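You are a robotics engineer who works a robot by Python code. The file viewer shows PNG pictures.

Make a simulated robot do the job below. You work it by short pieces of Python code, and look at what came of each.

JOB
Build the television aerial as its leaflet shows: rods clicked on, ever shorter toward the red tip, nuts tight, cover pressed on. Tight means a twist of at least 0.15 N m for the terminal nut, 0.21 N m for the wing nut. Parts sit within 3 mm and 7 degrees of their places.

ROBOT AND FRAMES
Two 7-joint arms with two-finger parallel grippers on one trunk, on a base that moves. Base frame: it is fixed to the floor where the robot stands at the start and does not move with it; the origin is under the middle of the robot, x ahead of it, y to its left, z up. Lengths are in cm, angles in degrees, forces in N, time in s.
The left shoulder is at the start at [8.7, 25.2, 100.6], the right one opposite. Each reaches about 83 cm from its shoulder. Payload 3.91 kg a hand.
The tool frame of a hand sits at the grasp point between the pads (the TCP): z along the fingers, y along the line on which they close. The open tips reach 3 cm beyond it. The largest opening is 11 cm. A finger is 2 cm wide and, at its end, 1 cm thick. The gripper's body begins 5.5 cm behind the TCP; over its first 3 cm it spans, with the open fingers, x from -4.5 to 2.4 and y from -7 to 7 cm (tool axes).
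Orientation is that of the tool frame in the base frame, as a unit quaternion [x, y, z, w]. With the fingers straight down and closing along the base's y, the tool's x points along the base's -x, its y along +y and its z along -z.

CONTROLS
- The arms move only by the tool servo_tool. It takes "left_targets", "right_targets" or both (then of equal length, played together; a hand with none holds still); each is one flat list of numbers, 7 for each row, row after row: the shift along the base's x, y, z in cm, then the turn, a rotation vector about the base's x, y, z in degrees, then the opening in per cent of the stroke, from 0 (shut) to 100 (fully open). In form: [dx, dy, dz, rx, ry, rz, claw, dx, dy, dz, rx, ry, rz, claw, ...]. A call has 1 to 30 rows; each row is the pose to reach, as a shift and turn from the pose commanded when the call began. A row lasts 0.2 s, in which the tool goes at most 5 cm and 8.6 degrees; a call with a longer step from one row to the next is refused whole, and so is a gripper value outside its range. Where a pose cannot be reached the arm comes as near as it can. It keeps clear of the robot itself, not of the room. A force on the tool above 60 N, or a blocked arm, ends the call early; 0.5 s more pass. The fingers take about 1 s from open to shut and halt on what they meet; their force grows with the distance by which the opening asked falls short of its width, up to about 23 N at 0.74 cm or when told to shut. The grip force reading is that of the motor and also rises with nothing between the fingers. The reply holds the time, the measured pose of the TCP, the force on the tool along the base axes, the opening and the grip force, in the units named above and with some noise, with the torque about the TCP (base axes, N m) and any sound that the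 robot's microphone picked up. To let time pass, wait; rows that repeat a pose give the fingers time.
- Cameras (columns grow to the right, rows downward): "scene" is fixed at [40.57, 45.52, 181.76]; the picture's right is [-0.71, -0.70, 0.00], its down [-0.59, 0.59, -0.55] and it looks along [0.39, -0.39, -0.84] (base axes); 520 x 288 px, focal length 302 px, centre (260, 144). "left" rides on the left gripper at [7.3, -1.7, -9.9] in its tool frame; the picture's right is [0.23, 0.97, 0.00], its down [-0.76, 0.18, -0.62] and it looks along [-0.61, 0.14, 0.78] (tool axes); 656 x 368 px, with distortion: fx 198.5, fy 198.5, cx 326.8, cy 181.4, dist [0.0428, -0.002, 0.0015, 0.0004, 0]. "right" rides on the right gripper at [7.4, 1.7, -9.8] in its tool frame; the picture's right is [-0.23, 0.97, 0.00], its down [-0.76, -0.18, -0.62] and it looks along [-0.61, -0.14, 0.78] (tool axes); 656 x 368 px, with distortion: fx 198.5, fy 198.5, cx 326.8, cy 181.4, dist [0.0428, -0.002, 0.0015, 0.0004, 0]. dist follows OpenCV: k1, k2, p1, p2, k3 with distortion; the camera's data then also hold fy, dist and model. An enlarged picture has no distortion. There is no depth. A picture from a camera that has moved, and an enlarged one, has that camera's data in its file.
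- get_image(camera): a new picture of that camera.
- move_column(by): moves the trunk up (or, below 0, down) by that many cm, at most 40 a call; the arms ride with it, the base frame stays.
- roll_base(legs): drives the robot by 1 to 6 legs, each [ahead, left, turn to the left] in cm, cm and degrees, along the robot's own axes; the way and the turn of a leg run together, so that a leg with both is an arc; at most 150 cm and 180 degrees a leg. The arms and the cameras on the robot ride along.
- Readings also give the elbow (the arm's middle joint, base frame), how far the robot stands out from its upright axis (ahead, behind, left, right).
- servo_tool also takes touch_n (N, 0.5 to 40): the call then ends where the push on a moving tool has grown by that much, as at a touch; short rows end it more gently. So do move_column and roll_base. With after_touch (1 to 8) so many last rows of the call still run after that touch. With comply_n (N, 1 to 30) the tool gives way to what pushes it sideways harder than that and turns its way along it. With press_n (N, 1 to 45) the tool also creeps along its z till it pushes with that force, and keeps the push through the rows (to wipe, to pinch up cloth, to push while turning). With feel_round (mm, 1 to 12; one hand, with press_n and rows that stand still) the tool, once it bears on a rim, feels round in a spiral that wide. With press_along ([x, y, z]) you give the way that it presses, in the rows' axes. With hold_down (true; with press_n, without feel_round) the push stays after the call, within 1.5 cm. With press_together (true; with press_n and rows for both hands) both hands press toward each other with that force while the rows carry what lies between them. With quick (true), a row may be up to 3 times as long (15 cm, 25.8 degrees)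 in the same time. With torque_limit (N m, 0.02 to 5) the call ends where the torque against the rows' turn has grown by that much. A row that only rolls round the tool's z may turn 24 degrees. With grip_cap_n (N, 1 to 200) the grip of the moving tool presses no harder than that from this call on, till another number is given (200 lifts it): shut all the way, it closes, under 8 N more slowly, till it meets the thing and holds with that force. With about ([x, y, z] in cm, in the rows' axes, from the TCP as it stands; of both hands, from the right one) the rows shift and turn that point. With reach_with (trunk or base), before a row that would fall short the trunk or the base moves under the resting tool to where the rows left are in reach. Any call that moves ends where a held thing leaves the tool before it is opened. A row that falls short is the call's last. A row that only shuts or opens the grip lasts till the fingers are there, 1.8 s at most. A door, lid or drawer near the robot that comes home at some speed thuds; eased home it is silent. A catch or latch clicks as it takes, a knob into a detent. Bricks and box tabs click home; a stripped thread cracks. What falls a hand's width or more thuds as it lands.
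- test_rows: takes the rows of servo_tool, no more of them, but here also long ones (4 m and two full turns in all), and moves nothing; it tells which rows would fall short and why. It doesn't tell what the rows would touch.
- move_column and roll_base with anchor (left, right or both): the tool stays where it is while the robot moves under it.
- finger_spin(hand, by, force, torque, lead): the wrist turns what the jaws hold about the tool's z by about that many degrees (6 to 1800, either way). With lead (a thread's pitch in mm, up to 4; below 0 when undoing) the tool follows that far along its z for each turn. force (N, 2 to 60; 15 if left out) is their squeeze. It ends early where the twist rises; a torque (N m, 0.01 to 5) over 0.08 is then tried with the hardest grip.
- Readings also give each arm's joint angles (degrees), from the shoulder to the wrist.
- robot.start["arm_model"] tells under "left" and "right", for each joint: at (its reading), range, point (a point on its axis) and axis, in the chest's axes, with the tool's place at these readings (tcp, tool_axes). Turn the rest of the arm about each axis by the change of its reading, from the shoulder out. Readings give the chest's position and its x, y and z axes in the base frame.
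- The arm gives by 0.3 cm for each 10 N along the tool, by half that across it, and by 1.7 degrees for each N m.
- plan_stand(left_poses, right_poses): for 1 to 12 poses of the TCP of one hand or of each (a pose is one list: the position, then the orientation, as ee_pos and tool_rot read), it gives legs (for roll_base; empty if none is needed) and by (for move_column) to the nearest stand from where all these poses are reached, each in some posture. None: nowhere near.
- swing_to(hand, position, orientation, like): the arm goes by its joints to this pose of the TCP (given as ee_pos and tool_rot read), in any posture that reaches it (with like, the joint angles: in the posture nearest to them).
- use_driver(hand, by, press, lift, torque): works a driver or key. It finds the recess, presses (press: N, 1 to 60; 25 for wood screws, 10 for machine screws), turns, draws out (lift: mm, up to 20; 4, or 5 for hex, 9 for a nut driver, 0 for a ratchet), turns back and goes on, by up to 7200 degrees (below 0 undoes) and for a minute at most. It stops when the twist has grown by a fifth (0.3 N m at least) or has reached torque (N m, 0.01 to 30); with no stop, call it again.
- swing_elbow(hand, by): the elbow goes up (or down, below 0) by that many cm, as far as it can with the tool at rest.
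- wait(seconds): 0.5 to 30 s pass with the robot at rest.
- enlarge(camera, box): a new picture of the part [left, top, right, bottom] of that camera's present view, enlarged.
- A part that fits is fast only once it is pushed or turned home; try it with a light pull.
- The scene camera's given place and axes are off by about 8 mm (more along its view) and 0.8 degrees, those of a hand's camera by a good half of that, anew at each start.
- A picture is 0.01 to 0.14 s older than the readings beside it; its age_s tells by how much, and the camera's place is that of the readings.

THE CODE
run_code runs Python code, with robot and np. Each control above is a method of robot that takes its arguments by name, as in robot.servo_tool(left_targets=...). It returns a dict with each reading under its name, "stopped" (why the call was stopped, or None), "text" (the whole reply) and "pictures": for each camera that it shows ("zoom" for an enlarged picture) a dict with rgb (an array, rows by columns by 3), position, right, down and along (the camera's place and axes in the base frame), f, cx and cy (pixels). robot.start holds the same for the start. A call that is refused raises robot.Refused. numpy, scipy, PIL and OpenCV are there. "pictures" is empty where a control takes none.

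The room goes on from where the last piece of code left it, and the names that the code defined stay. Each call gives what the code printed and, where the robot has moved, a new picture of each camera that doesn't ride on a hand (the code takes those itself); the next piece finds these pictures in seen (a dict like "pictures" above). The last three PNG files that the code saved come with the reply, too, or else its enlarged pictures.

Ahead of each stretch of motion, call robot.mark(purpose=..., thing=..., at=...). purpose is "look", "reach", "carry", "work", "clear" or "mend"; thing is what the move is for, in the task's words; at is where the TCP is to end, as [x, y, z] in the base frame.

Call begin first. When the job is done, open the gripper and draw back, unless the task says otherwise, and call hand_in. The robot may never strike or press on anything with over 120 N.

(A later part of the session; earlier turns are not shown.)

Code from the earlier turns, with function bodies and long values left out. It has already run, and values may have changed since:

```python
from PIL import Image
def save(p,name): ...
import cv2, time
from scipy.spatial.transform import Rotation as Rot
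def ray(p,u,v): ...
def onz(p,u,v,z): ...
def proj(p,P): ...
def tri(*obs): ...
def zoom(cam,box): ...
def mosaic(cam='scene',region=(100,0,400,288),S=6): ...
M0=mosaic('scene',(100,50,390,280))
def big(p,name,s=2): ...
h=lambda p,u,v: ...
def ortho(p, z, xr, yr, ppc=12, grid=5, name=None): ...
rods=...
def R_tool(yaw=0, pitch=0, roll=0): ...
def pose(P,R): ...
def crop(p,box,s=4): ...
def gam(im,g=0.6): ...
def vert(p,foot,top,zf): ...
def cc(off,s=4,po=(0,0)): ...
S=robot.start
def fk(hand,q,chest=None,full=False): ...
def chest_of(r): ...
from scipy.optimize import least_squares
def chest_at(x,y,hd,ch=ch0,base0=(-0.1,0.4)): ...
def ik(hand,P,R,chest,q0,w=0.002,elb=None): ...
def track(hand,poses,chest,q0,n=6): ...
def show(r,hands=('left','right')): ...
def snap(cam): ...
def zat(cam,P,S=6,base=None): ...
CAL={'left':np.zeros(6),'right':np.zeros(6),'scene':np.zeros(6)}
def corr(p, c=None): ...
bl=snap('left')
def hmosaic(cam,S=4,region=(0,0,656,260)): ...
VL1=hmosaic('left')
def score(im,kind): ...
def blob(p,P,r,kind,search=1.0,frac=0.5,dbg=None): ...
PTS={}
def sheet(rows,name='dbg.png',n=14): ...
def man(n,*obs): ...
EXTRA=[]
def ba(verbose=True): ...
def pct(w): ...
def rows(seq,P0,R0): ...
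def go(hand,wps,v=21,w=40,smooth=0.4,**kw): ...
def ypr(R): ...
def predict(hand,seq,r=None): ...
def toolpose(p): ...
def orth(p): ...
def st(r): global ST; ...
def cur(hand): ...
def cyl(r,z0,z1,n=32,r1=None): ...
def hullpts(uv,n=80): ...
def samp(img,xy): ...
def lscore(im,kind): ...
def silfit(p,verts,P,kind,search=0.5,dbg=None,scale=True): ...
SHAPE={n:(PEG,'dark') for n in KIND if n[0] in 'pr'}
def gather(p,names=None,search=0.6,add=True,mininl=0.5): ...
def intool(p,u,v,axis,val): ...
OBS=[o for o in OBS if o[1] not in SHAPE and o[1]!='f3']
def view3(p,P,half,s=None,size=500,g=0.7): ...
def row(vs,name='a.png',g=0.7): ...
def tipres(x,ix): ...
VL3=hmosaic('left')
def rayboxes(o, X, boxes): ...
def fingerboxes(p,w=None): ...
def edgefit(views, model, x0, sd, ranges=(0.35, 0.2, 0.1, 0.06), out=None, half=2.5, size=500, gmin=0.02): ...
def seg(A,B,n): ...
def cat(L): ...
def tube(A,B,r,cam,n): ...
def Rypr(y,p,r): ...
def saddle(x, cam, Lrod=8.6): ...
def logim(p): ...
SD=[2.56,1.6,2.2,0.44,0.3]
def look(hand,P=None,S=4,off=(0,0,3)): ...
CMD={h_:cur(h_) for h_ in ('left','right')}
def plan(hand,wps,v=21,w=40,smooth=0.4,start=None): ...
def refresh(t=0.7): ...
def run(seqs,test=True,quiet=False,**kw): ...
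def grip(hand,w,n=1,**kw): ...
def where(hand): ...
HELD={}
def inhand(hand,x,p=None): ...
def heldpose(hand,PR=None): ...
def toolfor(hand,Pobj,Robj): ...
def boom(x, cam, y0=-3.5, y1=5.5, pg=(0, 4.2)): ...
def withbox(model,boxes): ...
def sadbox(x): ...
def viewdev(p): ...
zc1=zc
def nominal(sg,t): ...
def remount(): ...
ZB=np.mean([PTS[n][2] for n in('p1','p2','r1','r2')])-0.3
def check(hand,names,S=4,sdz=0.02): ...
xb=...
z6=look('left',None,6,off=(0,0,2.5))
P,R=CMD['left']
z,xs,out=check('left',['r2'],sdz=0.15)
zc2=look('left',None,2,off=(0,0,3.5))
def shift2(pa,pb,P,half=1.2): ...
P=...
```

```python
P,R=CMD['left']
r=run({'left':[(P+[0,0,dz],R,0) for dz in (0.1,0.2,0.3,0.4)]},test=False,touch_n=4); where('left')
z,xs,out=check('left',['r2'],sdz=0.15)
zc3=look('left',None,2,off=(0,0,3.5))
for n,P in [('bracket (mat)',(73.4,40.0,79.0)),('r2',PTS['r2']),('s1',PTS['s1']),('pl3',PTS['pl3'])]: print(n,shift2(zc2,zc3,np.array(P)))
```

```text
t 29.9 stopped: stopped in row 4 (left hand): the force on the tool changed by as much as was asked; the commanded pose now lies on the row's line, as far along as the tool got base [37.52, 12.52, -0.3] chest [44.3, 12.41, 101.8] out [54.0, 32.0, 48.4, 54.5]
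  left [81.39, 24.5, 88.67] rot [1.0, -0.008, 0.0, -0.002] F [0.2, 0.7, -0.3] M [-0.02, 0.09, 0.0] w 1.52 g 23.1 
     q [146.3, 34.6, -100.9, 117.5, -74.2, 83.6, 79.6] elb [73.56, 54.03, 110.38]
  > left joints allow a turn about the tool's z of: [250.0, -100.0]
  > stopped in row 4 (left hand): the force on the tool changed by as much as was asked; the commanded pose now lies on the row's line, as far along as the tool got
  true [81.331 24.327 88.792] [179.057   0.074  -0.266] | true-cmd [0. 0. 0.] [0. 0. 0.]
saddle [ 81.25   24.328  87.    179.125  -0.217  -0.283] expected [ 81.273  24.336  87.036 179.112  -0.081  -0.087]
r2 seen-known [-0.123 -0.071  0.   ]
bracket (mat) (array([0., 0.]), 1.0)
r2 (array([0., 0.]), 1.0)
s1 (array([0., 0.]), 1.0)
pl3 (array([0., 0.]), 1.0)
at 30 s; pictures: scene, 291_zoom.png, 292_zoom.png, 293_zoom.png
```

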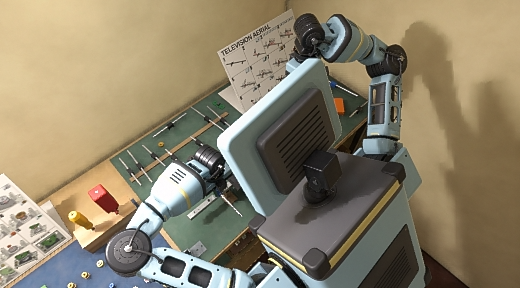

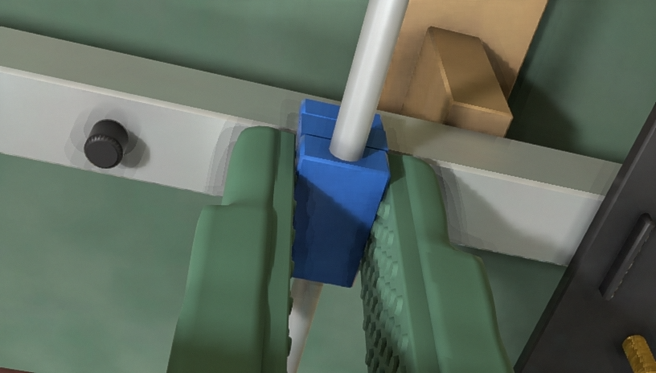

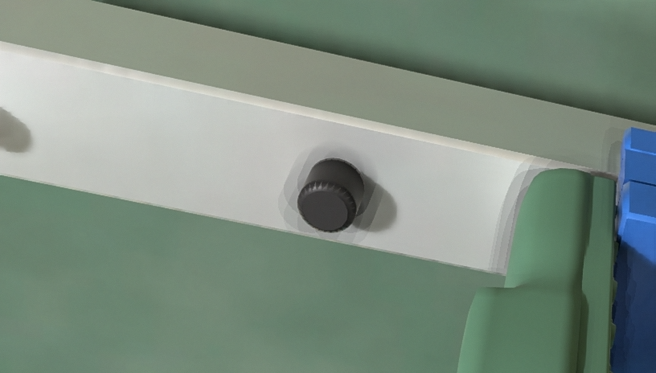

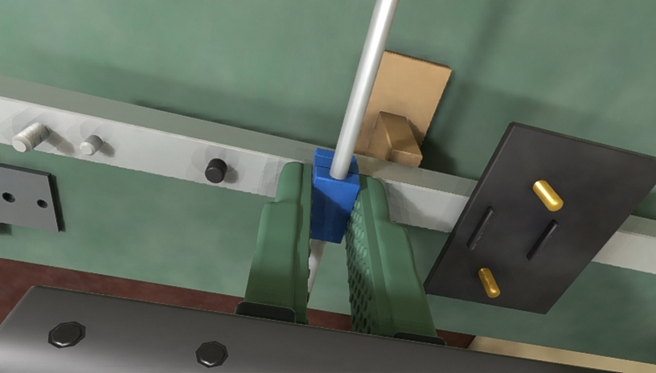

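```python
def Rt(yaw,tx=0,ty=0):
    # fingers down with this yaw; the wrist leans toward +x by tx and toward +y by ty degrees
    return Rot.from_rotvec(np.radians([-ty,tx,0]))*R_tool(yaw)
print(Rt(187,0,10).apply([0,0,-1]))
P,R=CMD['left']
sl=plan('left',[(P+[0,0,0.0],None,2.6),(P+[0,0,5],None,None,14),((80,48,100),R_tool(195),3.0)])
sr=plan('right',[((83,-28,103),Rt(93,0,4),7),((87.7,-46.5,92),Rt(187,0,9),3.2)])
pr=predict('right',sr); print(len(sl),len(sr))
for q,e,pts in pr[::3]+pr[-1:]: print(np.round(q),round(e,2),pts[3])
pl=predict('left',sl); print(np.round(pl[-1][0]),pl[-1][2][3])
```

```text
[0.    0.174 0.985]
11 26
[ 167.   48.  -90.   99.  -55.  115. -123.] 0.0 [ 64.172 -35.453 117.013]
[ 166.   52.  -92.  101.  -58.  115. -149.] 0.0 [ 63.021 -37.377 115.406]
[ 162.   58.  -90.  105.  -63.  115. -172.] 1.79 [ 62.162 -39.324 112.774]
[ 148.   60.  -75.  118.  -66.  115. -172.] 11.32 [ 63.059 -40.293 108.688]
[ 141.   59.  -68.  131.  -66.  115. -172.] 20.97 [ 64.298 -39.973 106.811]
[ 139.   55.  -69.  144.  -65.  115. -172.] 30.71 [ 66.443 -38.394 106.776]
[ 138.   45.  -70.  144.  -57.  115. -172.] 40.42 [ 70.436 -34.419 107.348]
[120.  -4.  59.  87.  96. 112. -65.] 0.0 [ 79.212 -13.3    98.729]
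[118.   2.  61.  81. 101. 108. -83.] 0.0 [ 78.928 -16.627  97.794]
[118.   2.  62.  80. 102. 108. -85.] 0.0 [ 78.878 -16.981  97.708]
[160.  69. -97. 114. -68. 108.  63.] [ 58.468  67.547 108.683]
at 30 s; pictures: none, as the robot has not moved
```

```python
sr=plan('right',[((83,-28,103),Rt(-87,0,4),7),((87.7,-46.5,92),Rt(-173,0,9),3.2)])
pr=predict('right',sr); print(len(sr))
for q,e,pts in pr[::3]+pr[-1:]: print(np.round(q),round(e,2),pts[3])
```

```text
24
[ 167.   48.  -90.   99.  -55.  115. -119.] 0.0 [ 64.14  -35.49  116.997]
[ 168.   53.  -94.  102.  -59.  114. -103.] 0.0 [ 62.438 -37.694 115.54 ]
[168.  58. -99. 103. -63. 113. -85.] 0.0 [ 60.752 -39.638 113.85 ]
[ 168.   63. -103.  103.  -68.  112.  -68.] 0.0 [ 59.309 -41.138 112.155]
[ 167.   67. -107.  101.  -74.  110.  -52.] 0.0 [ 58.011 -42.353 110.412]
[ 166.   71. -110.   98.  -81.  108.  -37.] 0.0 [ 56.89  -43.299 108.679]
[ 163.   73. -113.   92.  -86.  104.  -22.] 0.0 [ 56.422 -43.767 107.42 ]
[ 160.   73. -115.   83.  -90.  100.   -7.] 0.0 [ 56.79  -43.799 106.645]
[ 158.   72. -116.   80.  -91.   98.   -2.] 0.0 [ 57.138 -43.707 106.472]
at 30 s; pictures: none, as the robot has not moved
```

```python
P,R=CMD['left']
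robot.mark(purpose='clear',thing='blue rod',at=list(P+[0,0,6]))
r=grip('left',2.6,quiet=True)
r=go('left',[(P+[0,0,6],None,None,14)],quiet=True)
VL4=look('left',PTS['r1']+[0,0,0.5],5); VL4b=look('left',PTS['r1']+[0,-3,0],2)
robot.mark(purpose='reach',thing='second blue rod',at=[87.7,-46.5,92])
sl=plan('left',[((80,47,100),R_tool(195),3.0)],v=14)
r=run({'left':sl,'right':sr}); where('right')
VR2=hmosaic('right'); VR2['w']=ST['right_width']; Image.fromarray(VR2['rgb']).resize((1640,650),Image.LANCZOS).save('a.png'); big(VL4,'b.png')
```

```text
t 37.0 stopped: None base [37.52, 12.52, -0.3] chest [44.28, 12.52, 101.55] out [60.7, 32.0, 61.7, 63.8]
  left [80.11, 47.05, 99.9] rot [0.992, 0.13, 0.0, -0.001] F [-0.1, 0.0, -0.1] M [0.0, -0.01, -0.04] w 2.94 g 0.0 
     q [157.2, 67.7, -93.6, 114.2, -67.9, 108.2, 64.9] elb [59.51, 67.38, 107.88]
  right [87.55, -46.56, 91.89] rot [0.995, 0.061, -0.007, 0.079] F [-0.9, 0.2, 0.6] M [-0.04, -0.02, 0.01] w 3.23 g 0.0 
     q [152.3, 73.1, -107.2, 80.0, -93.2, 100.7, -2.6] elb [57.08, -44.05, 105.08]
  > left joints allow a turn about the tool's z of: [240.0, -110.0]
  > right joints allow a turn about the tool's z of: [170.0, -170.0]
  true [ 87.601 -46.417  91.997] [-173.041    1.414    8.927] | true-cmd [-0.099  0.083 -0.003] [-0.032  0.32   0.044]
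at 37 s; pictures: scene, a.png, b.png
```

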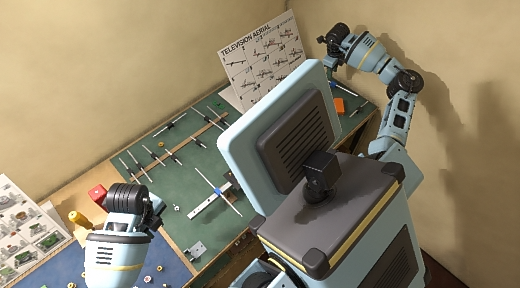

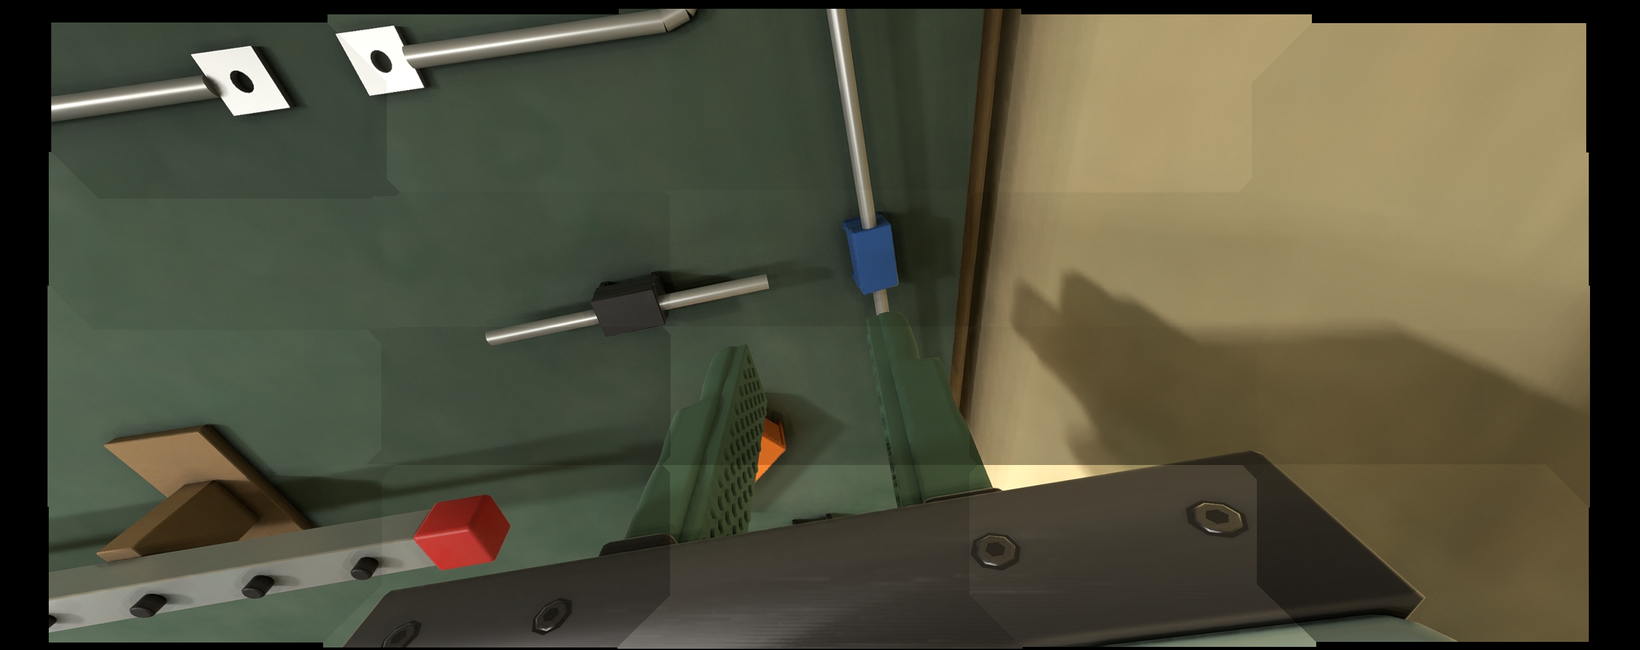

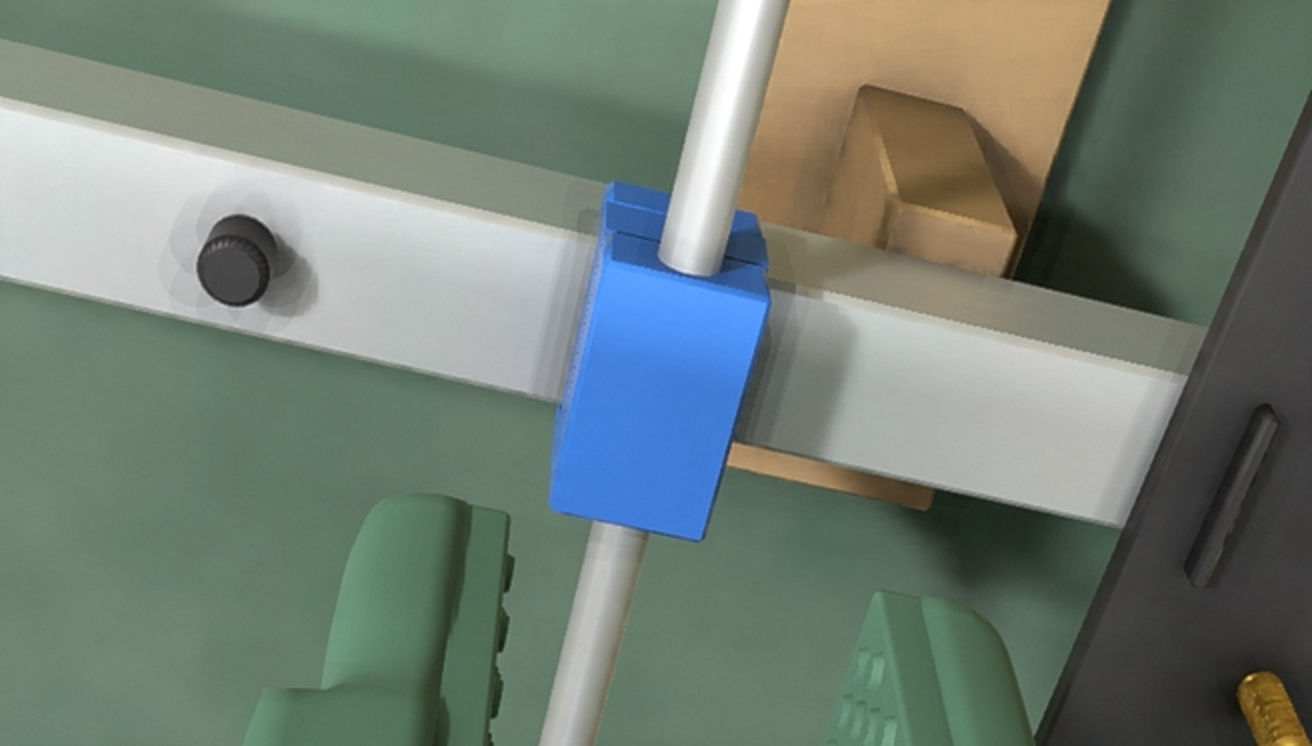

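```python
def ba(verbose=True):
    cnt={}
    for o in OBS: cnt[o[1]]=cnt.get(o[1],0)+1
    names=[n for n in cnt if cnt[n]>=2]; obs=[o for o in OBS if o[1] in names]
    cams=['left','right','scene']; views={}
    for o in obs: views.setdefault(id(o[0]),(o[0],[]))[1].append(o)
    key=lambda p:(p['cam'],)+tuple(p['position'])
    poses=sorted({key(v[0]) for v in views.values() if v[0]['cam']!='scene'})
    x0=np.r_[np.concatenate([CAL[c] for c in cams]),np.concatenate([PTS[n] for n in names]),np.zeros(6*len(poses))]
    ix={n:18+3*i for i,n in enumerate(names)}; k0=18+3*len(names)
    line=[n for n in ['r2','r1']+[f'p{i}' for i in range(1,11)] if n in names]
    def f(x,detail=False):
        res=[];D=[]
        for p,os_ in views.values():
            c=x[6*cams.index(p['cam']):][:6]
            if p['cam']!='scene':
                k=k0+6*poses.index(key(p)); c=c+x[k:k+6]
            q=corr(p,c); P=np.array([x[ix[o[1]]:ix[o[1]]+3] for o in os_])
            e=(proj(q,P)-np.array([o[2:4] for o in os_])); dist=(P-q['position'])@q['along']
            ecm=e*dist[:,None]/q['f']
            sg=np.array([0.08 if o[1] in('b1','b2','tip') else 0.015 if o[1] in SHAPE else 0.03 for o in os_]); sg=np.hypot(sg,dist/q['f']*0.3)
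            res.append((ecm/sg[:,None]).ravel()); D+=[(p['cam'],o[1],np.round(ee,3)) for o,ee in zip(os_,ecm)]
        if detail: return D
        res.append(x[:18]/np.array([.3]*3+[.3]*3+[.3]*3+[.3]*3+[.6,.6,1.0]+[.5]*3))
        res.append(x[k0:]/np.tile([.05]*3+[.1]*3,len(poses)))
        L=np.array([x[ix[n]:ix[n]+3] for n in line]); res.append((L[:,2]-L[:,2].mean())/0.005)
        res.append((L[:,0]-np.polyval(np.polyfit(L[:,1],L[:,0],1),L[:,1]))/0.005); res.append(np.diff(L[2:,1],2)/0.005)
        for g in EXTRA: res.append(g(x,ix))
        return np.concatenate(res)
    s=least_squares(f,x0,loss='soft_l1',f_scale=2,x_scale=0.1)
    for i,c in enumerate(cams): CAL[c]=s.x[6*i:6*i+6]
    for n in names: PTS[n]=s.x[ix[n]:ix[n]+3]
    sd=np.sqrt(np.diag(np.linalg.inv(s.jac.T@s.jac)))
    if verbose:
        for i,c in enumerate(cams): print(c,CAL[c],'sd',sd[6*i:6*i+6])
        D=f(s.x,True); print('rms',np.sqrt(np.mean([d[2]**2 for d in D])),'worst',sorted(D,key=lambda d:-np.abs(d[2]).max())[:3])
        print('pose dev rms',np.sqrt((s.x[k0:].reshape(-1,6)**2).mean(0)))
    return {n:sd[ix[n]:ix[n]+3] for n in names}
d=[gather(VR2,['p8','p9','p10'],0.6,mininl=0.6),gather(VL4,['r2'],0.4),gather(VL4b,['r2','p1','p2'],0.4,mininl=0.7),gather(zc2,['r2'],0.4)]
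hm=lambda p,u,v:(p,(u+.5)*1.6-.5,(v+.5)*1.6-.5)
man('h1',(M0,1146,297),hm(VR2,242,81.5)); man('h2',(M0,1184,266),hm(VR2,381,61.5))
sheet(d); sd=ba()
for n in ('p1','p2','p10','r1','r2','s1','s2','h1','h2','b2'): print(n,PTS[n],sd[n])
ZB=PTS['r1'][2]-0.3; BY=np.degrees(np.arctan2(*(PTS['r2']-PTS['p10'])[1::-1])); print(ZB,BY)
out=[]
xb2,e=edgefit([VR2],lambda x,c:saddle(x,c,20),[87.6,-50.7,80.9,187,0,0,*SD],[.5,.5,0,3,0,0,0,0,0,0,0],out=out,size=400,ranges=(0.6,0.4,0.2,0.1,0.06)); print('b2',xb2[:6])
xI,e=edgefit([VR2],lambda x,c:saddle(x,c,11.7),[87.1,-40.3,80.9,92,0,0,*SD],[.5,.5,0,3,0,0,0,0,0,0,0],out=out,size=400,ranges=(0.6,0.4,0.2,0.1,0.06)); print('I',xI[:6])
xr,e=edgefit([VL4],lambda x,c:saddle(x,c,8),[81.27,24.4,ZB+1.7,178.9,0,0,*SD],[.3,.3,0,3,0,0,0,0,0,0,0],out=out,size=400,ranges=(0.2,0.1,0.06)); print('seated',xr[:6],viewdev(VL4))
Image.fromarray(np.hstack(out)).save('a.png')
q=corr(VR2)
for uv in [(985,15),(950,400),(1007,15),(968,400)]: print('edge',onz(q,*hm(VR2,*uv)[1:],78.6))
print('rail',intool(*hm(VR2,1258,452),0,2.4),intool(*hm(VR2,1423,598),0,2.4),intool(*hm(VR2,390,593),0,2.4))
```

```text
left [-0.202 -0.177 -0.492  0.341  0.049  0.116] sd [0.027 0.04  0.038 0.094 0.075 0.065]
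right [0.076 0.519 0.634 0.105 0.057 0.047] sd [0.032 0.045 0.044 0.108 0.088 0.084]
scene [ 0.229  0.094 -0.424  0.484  0.074 -0.335] sd [0.161 0.222 0.12  0.111 0.081 0.06 ]
rms 0.015334304975802102 worst [('right', 'b1', array([-0.014,  0.07 ])), ('left', 'b1', array([0.063, 0.025])), ('left', 'f4', array([-0.046, -0.052]))]
pose dev rms [0.015 0.035 0.017 0.046 0.033 0.036]
p1 [80.942  8.91  85.68 ] [0.026 0.023 0.045]
p2 [80.854  4.817 85.68 ] [0.026 0.023 0.045]
p10 [ 80.147 -27.921  85.679] [0.045 0.041 0.045]
r1 [81.277 24.399 85.68 ] [0.03  0.028 0.045]
r2 [81.367 28.587 85.68 ] [0.032 0.029 0.045]
s1 [83.319 16.868 86.431] [0.033 0.031 0.061]
s2 [78.924 16.957 86.429] [0.053 0.039 0.153]
h1 [ 95.744 -30.576  78.795] [0.052 0.056 0.074]
h2 [ 95.781 -34.982  78.849] [0.054 0.056 0.081]
b2 [ 87.632 -50.865  79.764] [0.207 0.297 0.294]
85.3802643747063 88.76383685785312
b2 [ 87.448 -50.804  80.9   186.979   0.      0.   ]
I [ 86.925 -40.292  80.9    92.402   0.      0.   ]
seated [ 81.341  24.431  87.08  179.006   0.      0.   ] (4, array([-0.017,  0.04 ]), array([0.003, 0.015]))
edge [ 94.846 -55.74   78.6  ]
edge [ 78.095 -55.469  78.6  ]
edge [ 94.762 -56.594  78.6  ]
edge [ 77.867 -56.567  78.6  ]
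rail [ 2.4    5.357 -5.601] [ 2.4    5.361 -7.388] [ 2.4   -5.248 -5.584]
at 37 s; pictures: dbg.png, a.png
```

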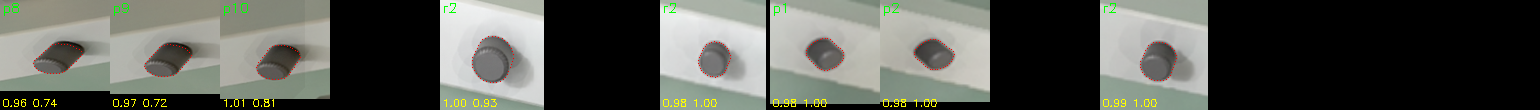

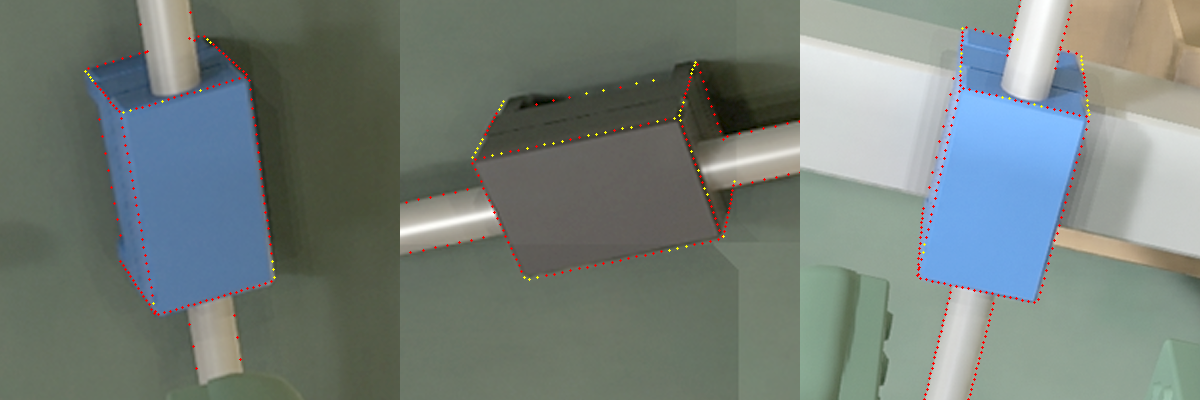

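```python
BIAS=0.08
R=R_tool(187,0,6); ax=R.apply([0,0,-1]); G=np.array([xb2[0]-0.08,xb2[1],80.2])+ax*2.35; print(G,ax)
dv=np.r_[viewdev(VR2)[1],0]; print(dv)
robot.mark(purpose='reach',thing='second blue rod',at=list(G))
r=go('right',[(G+ax*3,R,2.9,12),(G,None,None,6)]); where('right')
r=grip('right',0); where('right')
def fitheld(hand,x0,sd,L=8.6,ranges=(0.25,0.15,0.1,0.06),out=None):
    z=look(hand,None,5,off=(0,0,2.3)); xs,e=edgefit([z],lambda x,c:saddle(x,c,L),[*x0,*SD],[*sd,0,0,0,0,0],out=out,ranges=ranges,size=400); return z,xs[:6]
out=[]; z,xs=fitheld('right',xb2[:6],[.2,.2,0.05,1,0.3,5],out=out); print(xs); t,Q=inhand('right',xs,z); print(t,Q.as_euler('ZYX',degrees=True))
Image.fromarray(np.hstack(out)).save('a.png'); big(z,'b.png')
```

```text
[ 87.338 -50.56   82.537] [-0.013  0.104  0.995]
[-0.121  0.122  0.   ]
t 38.9 stopped: None base [37.52, 12.52, -0.3] chest [44.28, 12.52, 101.55] out [60.2, 32.0, 61.7, 68.2]
  right [87.23, -50.71, 82.6] rot [0.997, 0.06, 0.001, 0.053] F [0.3, 0.3, 0.2] M [0.04, 0.02, 0.0] w 2.99 g 0.1 
     q [141.1, 75.9, -108.4, 74.3, -91.6, 87.2, -9.1] elb [56.39, -44.26, 102.27]
  > right joints allow a turn about the tool's z of: [180.0, -160.0]
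  true [ 87.237 -50.662  82.688] [-172.997    0.265    6.048] | true-cmd [-0.101 -0.102  0.15 ] [-0.08   0.257  0.003]
t 39.4 stopped: None base [37.52, 12.52, -0.3] chest [44.28, 12.52, 101.55] out [60.2, 32.0, 61.7, 68.2]
  right [87.33, -50.51, 82.67] rot [0.997, 0.061, 0.004, 0.051] F [-0.5, -0.1, 0.8] M [0.0, -0.04, 0.0] w 1.56 g 23.0 
     q [141.1, 75.9, -108.3, 74.3, -91.3, 87.0, -9.2] elb [56.39, -44.26, 102.27]
  > right joints allow a turn about the tool's z of: [180.0, -160.0]
  true [ 87.404 -50.456  82.679] [-172.946    0.032    5.887] | true-cmd [0.066 0.104 0.142] [0.108 0.046 0.054]
[ 87.561 -50.599  80.934 186.926  -0.372   7.347]
[ 0.14  -0.018  1.752] [-179.908    0.351 -178.54 ]
at 39 s; pictures: scene, a.png, b.png
```

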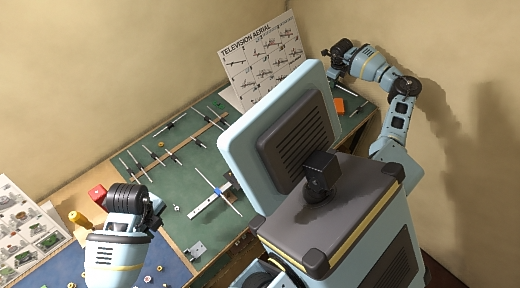

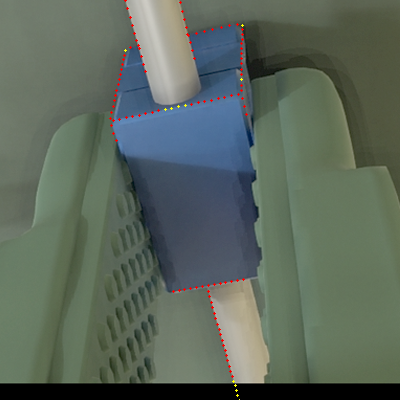

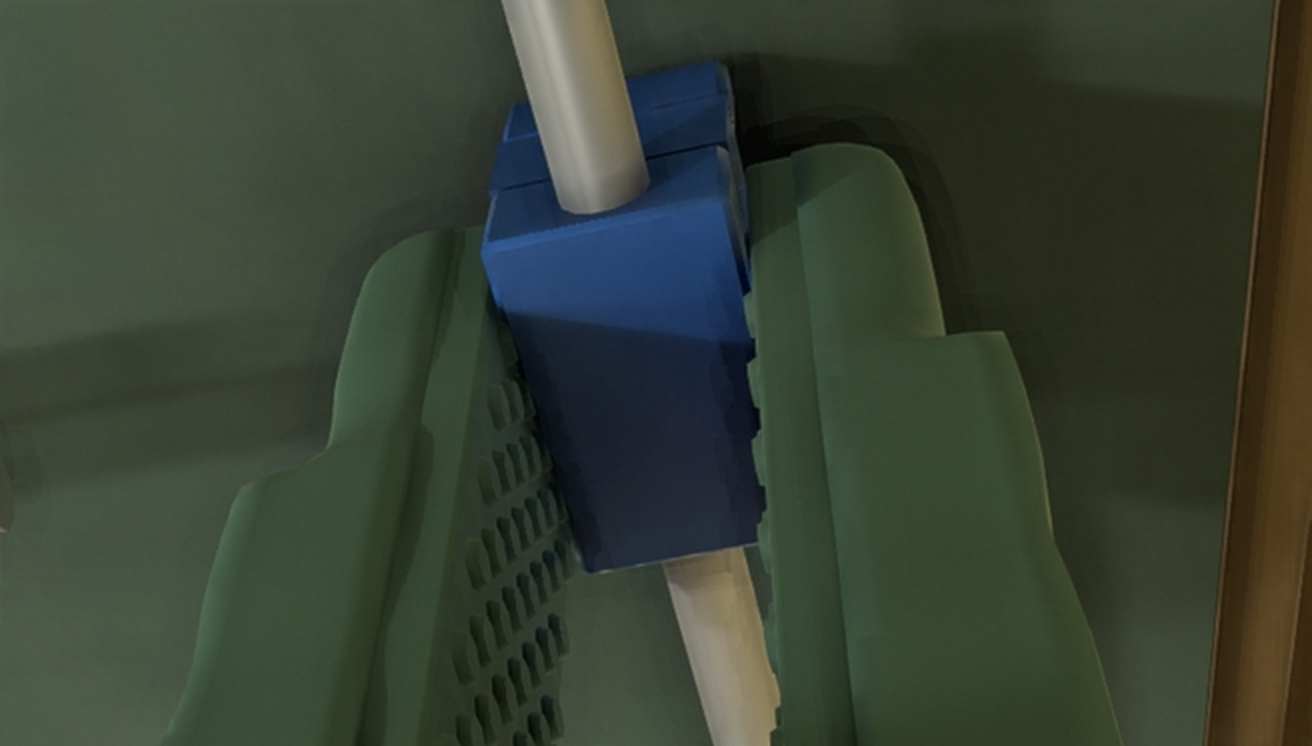

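```python
QN=Rot.from_euler('ZYX',[180,0,180],degrees=True)
HELD['right']=(np.array([0.14-BIAS,0,1.75]),QN)
Ph,Rh=toolfor('right',[*PTS['r2'][:2],ZB+1.7+5.0],Rypr(BY+90,0,0)); print(Ph,ypr(Rh))
robot.mark(purpose='carry',thing='second blue rod',at=list(Ph-[0,0,5]))
seq=plan('right',[(G+ax*4,None,None,14),((85.5,-42,94.5),R_tool(184,0,4),None),((81.5,18,94.5),Rh,None),(Ph,Rh,None,16)])
pr=predict('right',seq); print(len(seq),[(np.round(q).tolist(),np.round(p[3]).tolist()) for q,e,p in pr[::7]+pr[-1:]])
r=run({'right':seq}); where('right')
def pegs_seen(hand,names,views=None,dbg=None):
    res={}
    for n in names:
        zz=look(hand,PTS[n],6); got,d=gather(zz,[n],0.4,add=False,mininl=0.7)
        if dbg is not None: dbg+=d
        for o in got: res[n]=onz(corr(o[0]),o[2],o[3],PTS[n][2])-PTS[n]; OBS.append(o)
    return res
def aim(hand,peg,others=()):
    # offset that brings the held saddle over the peg, all from one pose's pictures
    out=[];dbg=[]; z,xs=fitheld(hand,heldpose(hand)+np.r_[cur(hand)[1].apply([BIAS,0,0]),0,0,0],[.1,.1,0.01,0.5,0.2,0.3],ranges=(0.2,0.1,0.06),out=out)
    t,Q=inhand(hand,xs,z); seen_=pegs_seen(hand,[peg,*others],dbg=dbg); print('in hand',t,'pegs',seen_)
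    dv=seen_[peg] if peg in seen_ else np.mean(list(seen_.values()),0)
    R=cur(hand)[1]; c=xs[:3]-R.apply([BIAS,0,0]); down=c+Rypr(*xs[3:6]).apply([0,0,-1.7])
    # the picture's own small tilt error cancels when we go along its idea of the commanded vertical
    v=(R*CMD[hand][1].inv()).apply([0,0,-1]); s=(PTS[peg][2]-down[2])/v[2]; off=(PTS[peg]+dv-(down+v*s))[:2]; print('offset',off)
    im=np.zeros((400,110*max(len(dbg),1),3),np.uint8)
    if dbg: im[:110]=np.hstack(dbg)
    w=look(hand,None,3,off=(0,0,5)); w=cv2.resize(gam(w['rgb'],0.8),(703,400))
    Image.fromarray(np.hstack([w]+out+[im])).save('a.png'); return off
off=aim('right','r2')
```

```text
[81.307 28.588 93.83 ] [178.764  -0.      0.   ]
24 [([142.0, 76.0, -108.0, 74.0, -92.0, 88.0, -9.0], [57.0, -44.0, 103.0]), ([153.0, 71.0, -101.0, 104.0, -81.0, 104.0, 30.0], [58.0, -43.0, 106.0]), ([151.0, 36.0, -97.0, 112.0, -68.0, 91.0, 74.0], [72.0, -30.0, 112.0]), ([149.0, -8.0, -94.0, 78.0, -66.0, 87.0, 86.0], [76.0, -5.0, 113.0]), ([149.0, -14.0, -94.0, 70.0, -66.0, 88.0, 84.0], [75.0, -2.0, 113.0])]
Traceback (most recent call last):
  File "code47", line 8, in <module>
    r=run({'right':seq}); where('right')
  File "code30", line 27, in run
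    if 'every row is in reach' not in t: raise RuntimeError(t)
                                         ^^^^^^^^^^^^^^^^^^^^^
RuntimeError: right hand would fall short: row 23, 24 (row 23: the arm would meet the robot's body; short by 1.7 cm and 0.0 degrees; the last pose is in reach with the trunk moved by 10.0 cm; with reach_with the robot looks for a place from which the rows are in reach)
at 39 s; pictures: scene
```

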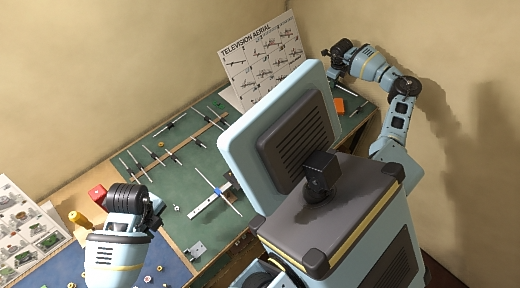

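```python
for Y in (18,20,22,24,26):
    seq=plan('right',[(G+ax*4,None,None,14),((85.5,-42,94.5),R_tool(184,0,4),None),((81.3,Y,93.83),Rh,None),((81.3,Y,88.3),Rh,None)])
    print(Y,len(seq),robot.test_rows(right_targets=rows(seq[-30:],*CMD['right']))['text'][:150])
```

```text
18 22 every row is in reach
20 23 every row is in reach
22 23 every row is in reach
24 24 every row is in reach
26 24 every row is in reach
at 39 s; pictures: scene
```

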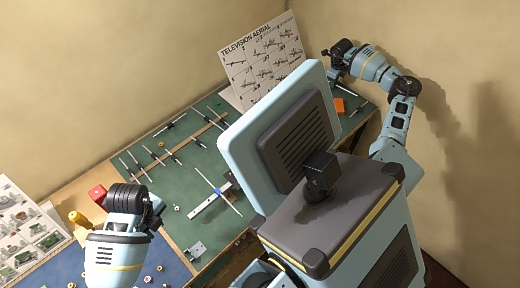

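```python
def roll(legs,**kw):
    c0=chest_of(ST); r=robot.roll_base(legs=legs,**kw); st(r); c1=chest_of(r)
    a0=np.arctan2(-c0[1][0,1],c0[1][1,1]); a1=np.arctan2(-c1[1][0,1],c1[1][1,1]); D=Rot.from_euler('z',a1-a0)
    for h_ in ('left','right'):
        if kw.get('anchor') in (h_,'both'): continue
        P,R=CMD[h_]; t=c1[0]+D.apply(P-c0[0]); t[2]=P[2]; CMD[h_]=(t,D*R)
    show(r); print('heading',np.degrees(a1)); return r
def pegs_seen(hand,names,views=None,dbg=None):
    res={}
    for n in names:
        zz=look(hand,PTS[n],6); got,d=gather(zz,[n],0.5,add=False,mininl=0.7)
        if dbg is not None: dbg+=d
        for o in got: res[n]=onz(corr(o[0]),o[2],o[3],PTS[n][2])-PTS[n]; OBS.append(o)
    return res
def aim(hand,peg,others=()):
    # offset that brings the held saddle over the peg, all from one pose's pictures
    out=[];dbg=[]; z,xs=fitheld(hand,heldpose(hand)+np.r_[cur(hand)[1].apply([BIAS,0,0]),0,0,0],[.1,.1,0.01,0.5,0.2,0.3],ranges=(0.2,0.1,0.06),out=out)
    t,Q=inhand(hand,xs,z); seen_=pegs_seen(hand,[peg,*others],dbg=dbg); print('in hand',t,'pegs',seen_)
    dv=seen_[peg] if peg in seen_ else np.mean(list(seen_.values()),0)
    R=cur(hand)[1]; c=xs[:3]-R.apply([BIAS,0,0]); down=c+Rypr(*xs[3:6]).apply([0,0,-1.7])
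    v=(R*CMD[hand][1].inv()).apply([0,0,-1]); s=(PTS[peg][2]-down[2])/v[2]; off=(PTS[peg]+dv-(down+v*s))[:2]
    print('offset',off,' by command',(PTS[peg]-heldpose(hand,CMD[hand])[:3])[:2])
    im=np.zeros((400,110*max(len(dbg),1),3),np.uint8)
    if dbg: im[:110]=np.hstack(dbg)
    w=look(hand,None,3,off=(0,0,5)); w=cv2.resize(gam(w['rgb'],0.8),(703,400))
    Image.fromarray(np.hstack([w]+out+[im])).save('a.png'); return off
seq=plan('right',[(G+ax*4,None,None,14),((85.5,-42,94.5),R_tool(184,0,4),None),(Ph-[0,5,0],Rh,None)])
r=run({'right':seq},quiet=True)
r=roll([[0,5,0]]); where('right'); where('left')
off=aim('right','r2')
```

```text
t 45.3 stopped: None base [37.34, 17.6, -0.3] chest [44.29, 17.93, 101.71] out [53.9, 32.0, 62.1, 30.9]
  left [80.15, 52.46, 99.85] rot [0.991, 0.13, 0.0, 0.0] F [0.3, 0.1, -0.3] M [-0.08, -0.02, 0.03] w 2.94 g 0.1 
     q [156.9, 67.8, -93.8, 114.3, -68.1, 107.9, 64.8] elb [59.32, 72.28, 108.46]
  right [81.15, 28.99, 93.86] rot [1.0, -0.012, -0.001, 0.003] F [-0.4, 0.5, -0.5] M [-0.08, -0.01, -0.01] w 1.55 g 23.3 
     q [149.1, -5.3, -95.0, 82.2, -65.4, 86.6, 86.8] elb [75.81, -1.63, 113.53]
heading -0.16042776338628537
  true [81.245 28.849 93.86 ] [178.675   0.149   0.298] | true-cmd [-0.059 -0.186  0.03 ] [-0.294  0.156 -0.1  ]
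  true [80.087 52.343 99.952] [-164.993    0.064    0.117] | true-cmd [ 0.094 -0.104 -0.048] [-0.13   0.031 -0.004]
in hand [ 0.15  -0.009  1.75 ] pegs {}
numpy/_core/fromnumeric.py:3860: RuntimeWarning: Mean of empty slice.
  return _methods._mean(a, axis=axis, dtype=dtype,
numpy/_core/_methods.py:144: RuntimeWarning: invalid value encountered in scalar divide
  ret = ret.dtype.type(ret / rcount)
offset [nan nan]  by command [ 0.002 -0.447]
at 45 s; pictures: scene, a.png
```

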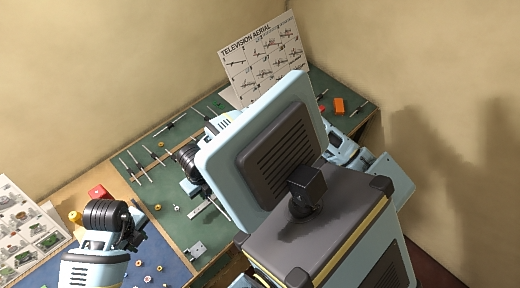

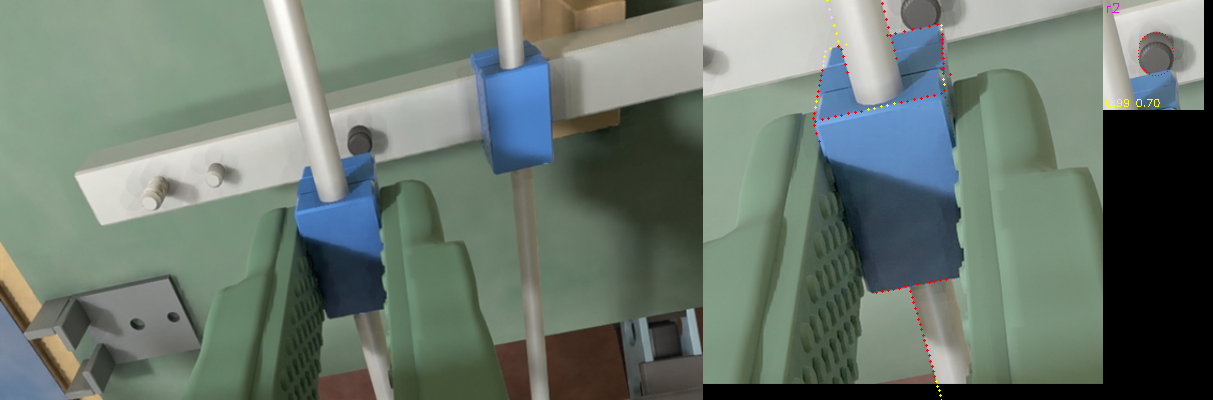

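```python
def pegs_seen(hand,names,views=None,dbg=None):
    res={}
    for n in names:
        zz=look(hand,PTS[n],6); got,d=gather(zz,[n],0.5,add=False,mininl=0.55)
        if dbg is not None: dbg+=d
        for o in got: res[n]=onz(corr(o[0]),o[2],o[3],PTS[n][2])-PTS[n]; OBS.append(o)
    return res
off=aim('right','r2')
z=look('right',PTS['r1']+[0,0,1],6); xr,e=edgefit([z],lambda x,c:saddle(x,c,8),[81.27,24.4,ZB+1.7,178.9,0,0,*SD],[.3,.3,0,3,0,0,0,0,0,0,0],ranges=(0.3,0.2,0.1,0.06)); print('seated',xr[:6],xr[:2]-PTS['r1'][:2])
```

```text
in hand [ 0.15  -0.009  1.75 ] pegs {'r2': array([ 0.033, -0.044,  0.   ])}
offset [ 0.116 -0.262]  by command [ 0.002 -0.447]
seated [ 81.385  24.383  87.08  179.123   0.      0.   ] [ 0.108 -0.015]
at 45 s; pictures: a.png
```

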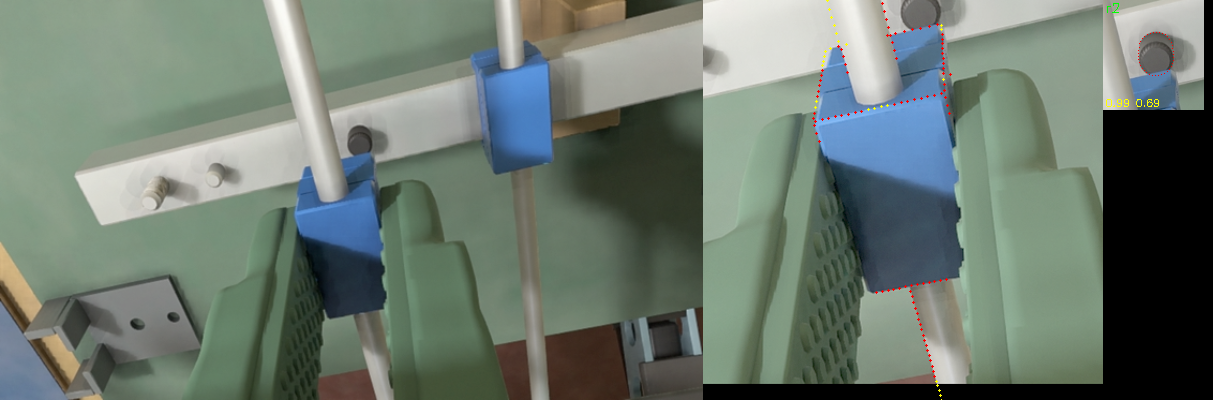

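```python
def seat(hand,off,thing,drop=4.15,press=22):
    P,R=CMD[hand]; P1=P+np.r_[off,0]
    r=go(hand,[(P1-[0,0,drop*0.6],None,None,10),(P1-[0,0,drop],None,None,6)],quiet=True)
    robot.mark(purpose='work',thing=thing,at=list(P1-[0,0,drop+0.85]))
    r=run({hand:[(CMD[hand][0],R,0)]*2},test=False,press_n=press,feel_round=3)
    print('saddle top',heldpose(hand),'seat',ZB+1.7); return r
r=seat('right',off,'second blue rod')
z=look('right',None,3,off=(0,0,3)); big(z,'a.png',1)
```

```text
t 51.8 stopped: stopped in row 2 (right hand): it sank and bears again, or is held from two sides; the commanded pose is now the measured one base [37.34, 17.63, -0.3] chest [44.21, 17.5, 101.86] out [53.9, 32.0, 61.8, 31.2]
  right [81.19, 28.59, 88.68] rot [1.0, -0.012, 0.001, -0.002] F [-2.9, 0.3, 3.0] M [-0.04, 0.09, -0.02] w 1.55 g 22.8 
     q [144.7, -5.1, -98.6, 85.5, -69.9, 81.5, 88.9] elb [76.89, -1.85, 111.24]
  > right joints allow a turn about the tool's z of: [90.0, -260.0]
  > the right tool went since the first touch: [-0.05, 0.21, -0.69]
  > heard: snap
  > stopped in row 2 (right hand): it sank and bears again, or is held from two sides; the commanded pose is now the measured one
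saddle top [ 81.343  28.724  86.934 178.651   0.098  -0.212] seat 87.0802643747063
at 52 s; pictures: scene, a.png
```

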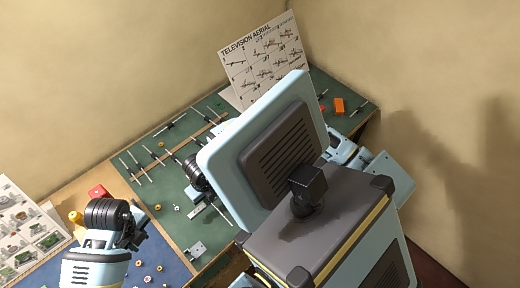

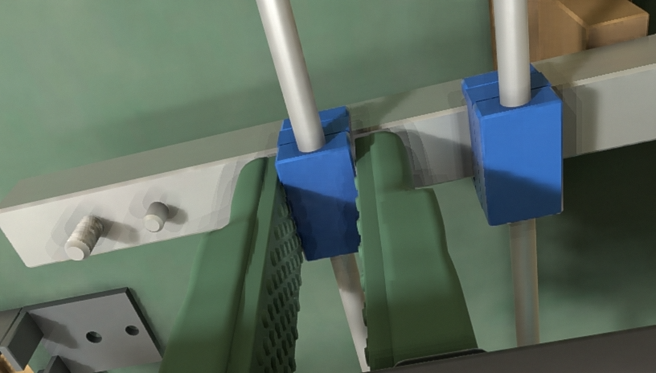

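```python
sd=ba(False); ZB=PTS['r1'][2]-0.3
q0=corr(M0); ROD={}; out=[]
for k,(a,b) in rods.items():
    if k[0]=='b': continue
    A=onz(q0,*a,80.46);B=onz(q0,*b,80.46);d=B-A; L=np.linalg.norm(d); yaw=np.degrees(np.arctan2(d[1],d[0])); c=(A+B)/2
    o=[]; x,e=edgefit([M0],lambda x,cm:saddle(x,cm,L),[c[0],c[1],80.9,yaw,0,0,*SD],[.3,.3,0,2,0,0,0,0,0,0,0],out=o,size=160,ranges=(0.3,0.2,0.1)); out+=o
    ROD[k]=(x[:6],L); print(k,round(L,2),c[:2],x[:4])
Image.fromarray(np.hstack(out)).save('a.png')
print('back edge',[onz(q0,*q,78.6) for q in [(5,678),(400,425),(775,185)]])
print('from VL3',[onz(corr(VL3),*hm(VL3,*uv)[1:],78.6) for uv in [(50,192),(50,232),(340,620),(292,555)]])
o,d=ray(q0,706,12); LB=onz(q0,875,400,78.7); print('leaflet',LB,onz(q0,1257,125,78.7),o+d*(LB[1]-0.3-o[1])/d[1])
print('pcb',[onz(q0,*cc((610,280),4,(720,680))(*q),78.9) for q in [(1042,770),(1288,912),(1213,983),(968,843),(1035,822),(1215,927)]])
print('nut1',PTS['nut1'],'nut2',PTS['nut2'])
```

```text
A 15.75 [113.734  41.286] [113.734  41.311  80.9   178.249]
B 18.78 [113.211  37.418] [113.205  37.427  80.9   176.811]
C 14.5 [113.289  30.815] [ 113.241   30.87    80.9   -176.528]
D 10.28 [107.183  25.722] [ 107.191   25.765   80.9   -178.734]
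E 8.88 [105.91   14.479] [ 105.884   14.461   80.9   -172.956]
F 17.21 [121.305  17.416] [121.3    17.508  80.9   -88.242]
G 19.98 [112.939   4.177] [ 112.888    4.162   80.9   -174.72 ]
H 21.46 [107.453   0.009] [107.432  -0.011  80.9   179.078]
I 11.88 [ 86.911 -40.321] [ 86.959 -40.203  80.9   -87.576]
J 13.25 [ 70.195 -46.456] [ 70.281 -46.352  80.9   -91.241]
back edge [array([126.414,  47.344,  78.6  ]), array([125.571,  16.674,  78.6  ]), array([124.585, -18.628,  78.6  ])]
from VL3 [array([125.213,  24.406,  78.6  ]), array([126.163,  25.944,  78.6  ]), array([125.095,  50.778,  78.6  ]), array([125.35 ,  44.067,  78.6  ])]
leaflet [103.053  -9.157  78.7  ] [101.9   -51.089  78.7  ] [117.757  -9.457 104.935]
pcb [array([119.628,  -5.653,  78.9  ]), array([113.715,  -6.622,  78.9  ]), array([113.397,  -4.5  ,  78.9  ]), array([119.213,  -3.489,  78.9  ]), array([118.727,  -4.717,  78.9  ]), array([114.395,  -5.418,  78.9  ])]
nut1 [116.354  25.663  79.396] nut2 [94.615 42.062 79.383]
at 52 s; pictures: a.png
```

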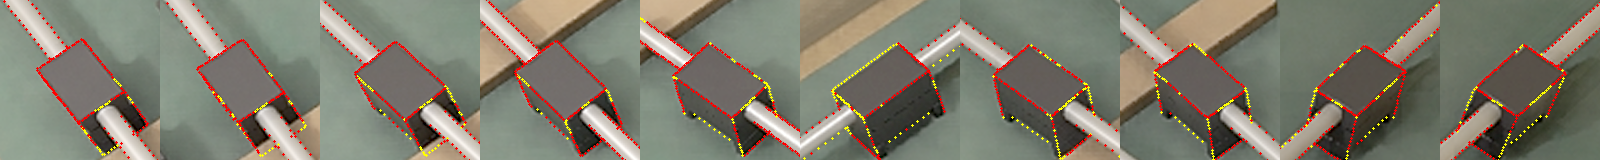

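```python
SC=S['pictures']['scene']; SC['cam']='scene'; qs=corr(SC)
print('red foot',tri((q0,100,975),(corr(bl),893/2,395/2)),'yellow foot',tri((qs,281/3,688/3),(corr(bl),927/2,402/2)))
for nm,foot,top in (('red',(352/3,640/3),(290/3,572/3)),('yellow',(281/3,688/3),(217/3,645/3))):
    for zf in (83,85): print(nm,vert(qs,foot,top,zf))
vs=[view3(VL1,(103,53,92),14,size=500),view3(VL1,(103,57,92),14,size=500)]; row(vs[:1])
for y0,hd in ((12.5,-30),(11,-30),(12.5,-35),(14,-35)):
    ch=chest_at(37.4,y0,hd); sh=ch[0]+ch[1]@np.array([2,25.2,0]); shr=ch[0]+ch[1]@np.array([2,-25.2,0])
    print(y0,hd,sh,{k:round(float(np.linalg.norm(np.r_[ROD[k][0][:2]-([5.3,0] if k=='F' else [0,0]),z]-sh)),1) for k in 'ABFGH' for z in (107,)},'p1',np.linalg.norm(np.r_[PTS['p1'][:2],107.7]-sh).round(1),'p10',np.linalg.norm(np.r_[PTS['p10'][:2],112.8]-sh).round(1),'nut1',np.linalg.norm(np.r_[PTS['nut1'][:2],106]-sh).round(1),'I',np.linalg.norm(np.r_[ROD['I'][0][:2],107]-shr).round(1))
```

```text
red foot (array([97.326, 52.724, 89.268]), [0.015, 0.015]) yellow foot (array([99.874, 61.176, 85.673]), [0.158, 0.158])
red (array([100.741,  53.201,  83.   ]), array([100.815,  52.558, 100.058]))
red (array([99.519, 53.047, 85.   ]), array([ 99.591,  52.417, 101.713]))
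yellow (array([101.339,  61.61 ,  83.   ]), array([101.303,  61.747,  96.542]))
yellow (array([100.104,  61.287,  85.   ]), array([100.069,  61.421,  98.268]))
12.5 -30 [ 57.531  29.929 100.561] {'A': 57.7, 'B': 56.5, 'F': 60.1, 'G': 61.4, 'H': 58.5} p1 32.3 p10 63.3 nut1 59.2 I 61.0
11 -30 [ 57.531  28.429 100.561] {'A': 58.0, 'B': 56.8, 'F': 59.8, 'G': 60.8, 'H': 57.8} p1 31.3 p10 61.9 nut1 59.1 I 60.4
12.5 -35 [ 58.974  28.109 100.561] {'A': 56.7, 'B': 55.4, 'F': 58.4, 'G': 59.3, 'H': 56.4} p1 30.0 p10 61.1 nut1 57.7 I 63.3
14 -35 [ 58.974  29.609 100.561] {'A': 56.4, 'B': 55.2, 'F': 58.7, 'G': 60.0, 'H': 57.2} p1 31.0 p10 62.5 nut1 57.8 I 64.0
at 52 s; pictures: a.png
```

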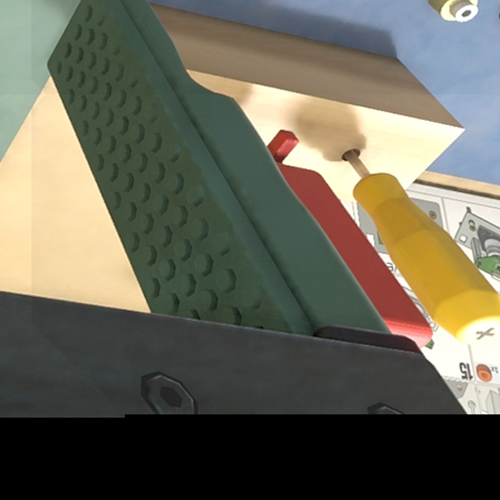

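```python
P,R=CMD['right']
robot.mark(purpose='clear',thing='second blue rod',at=[85.3,-12.7,100])
r=grip('right',2.6,quiet=True)
r=go('right',[(P+[0,0,6],None,None,14),((82,15,99),R_tool(215),None),((85.3,-12.7,100),R_tool(301),3.0)])
robot.mark(purpose='reach',thing='longest black rod',at=[92,18,100])
r=roll([[0,-6.5,0],[0,0,-32]]); where('left'); where('right')
```

```text
t 57.3 stopped: None base [37.34, 17.63, -0.3] chest [44.26, 17.51, 101.88] out [54.2, 32.0, 61.8, 58.3]
  right [85.37, -12.79, 99.82] rot [0.493, 0.87, 0.001, 0.002] F [0.5, 1.4, -0.5] M [-0.01, 0.0, 0.02] w 2.95 g 0.0 
     q [142.8, 56.1, -80.4, 105.1, -73.8, 110.2, -68.3] elb [65.78, -33.7, 107.55]
  > right joints allow a turn about the tool's z of: [240.0, -100.0]
t 59.9 stopped: None base [37.13, 11.25, -31.9] chest [43.18, 7.53, 101.76] out [54.2, 32.0, 61.7, 58.4]
  left [91.72, 17.97, 100.06] rot [0.99, -0.144, 0.0, -0.001] F [0.1, -0.8, -0.2] M [-0.01, 0.0, -0.04] w 2.94 g 0.0 
     q [156.9, 67.7, -93.8, 114.3, -68.1, 108.0, 64.8] elb [85.0, 46.09, 108.52]
  right [62.24, -39.83, 99.8] rot [0.713, 0.701, 0.001, 0.003] F [0.3, 0.1, -0.6] M [-0.02, -0.02, 0.02] w 2.95 g 0.0 
     q [142.8, 56.2, -80.3, 105.1, -73.8, 110.2, -68.3] elb [34.68, -47.08, 107.29]
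heading -31.822578583218498
  true [ 91.825  18.102 100.039] [163.348  -0.118  -0.188] | true-cmd [-0.108 -0.409  0.039] [ 0.147 -0.167 -0.001]
  true [ 62.208 -39.997  99.807] [-90.873   0.197   0.297] | true-cmd [-0.046 -0.272 -0.193] [-0.201 -0.294 -0.21 ]
at 60 s; pictures: scene
```

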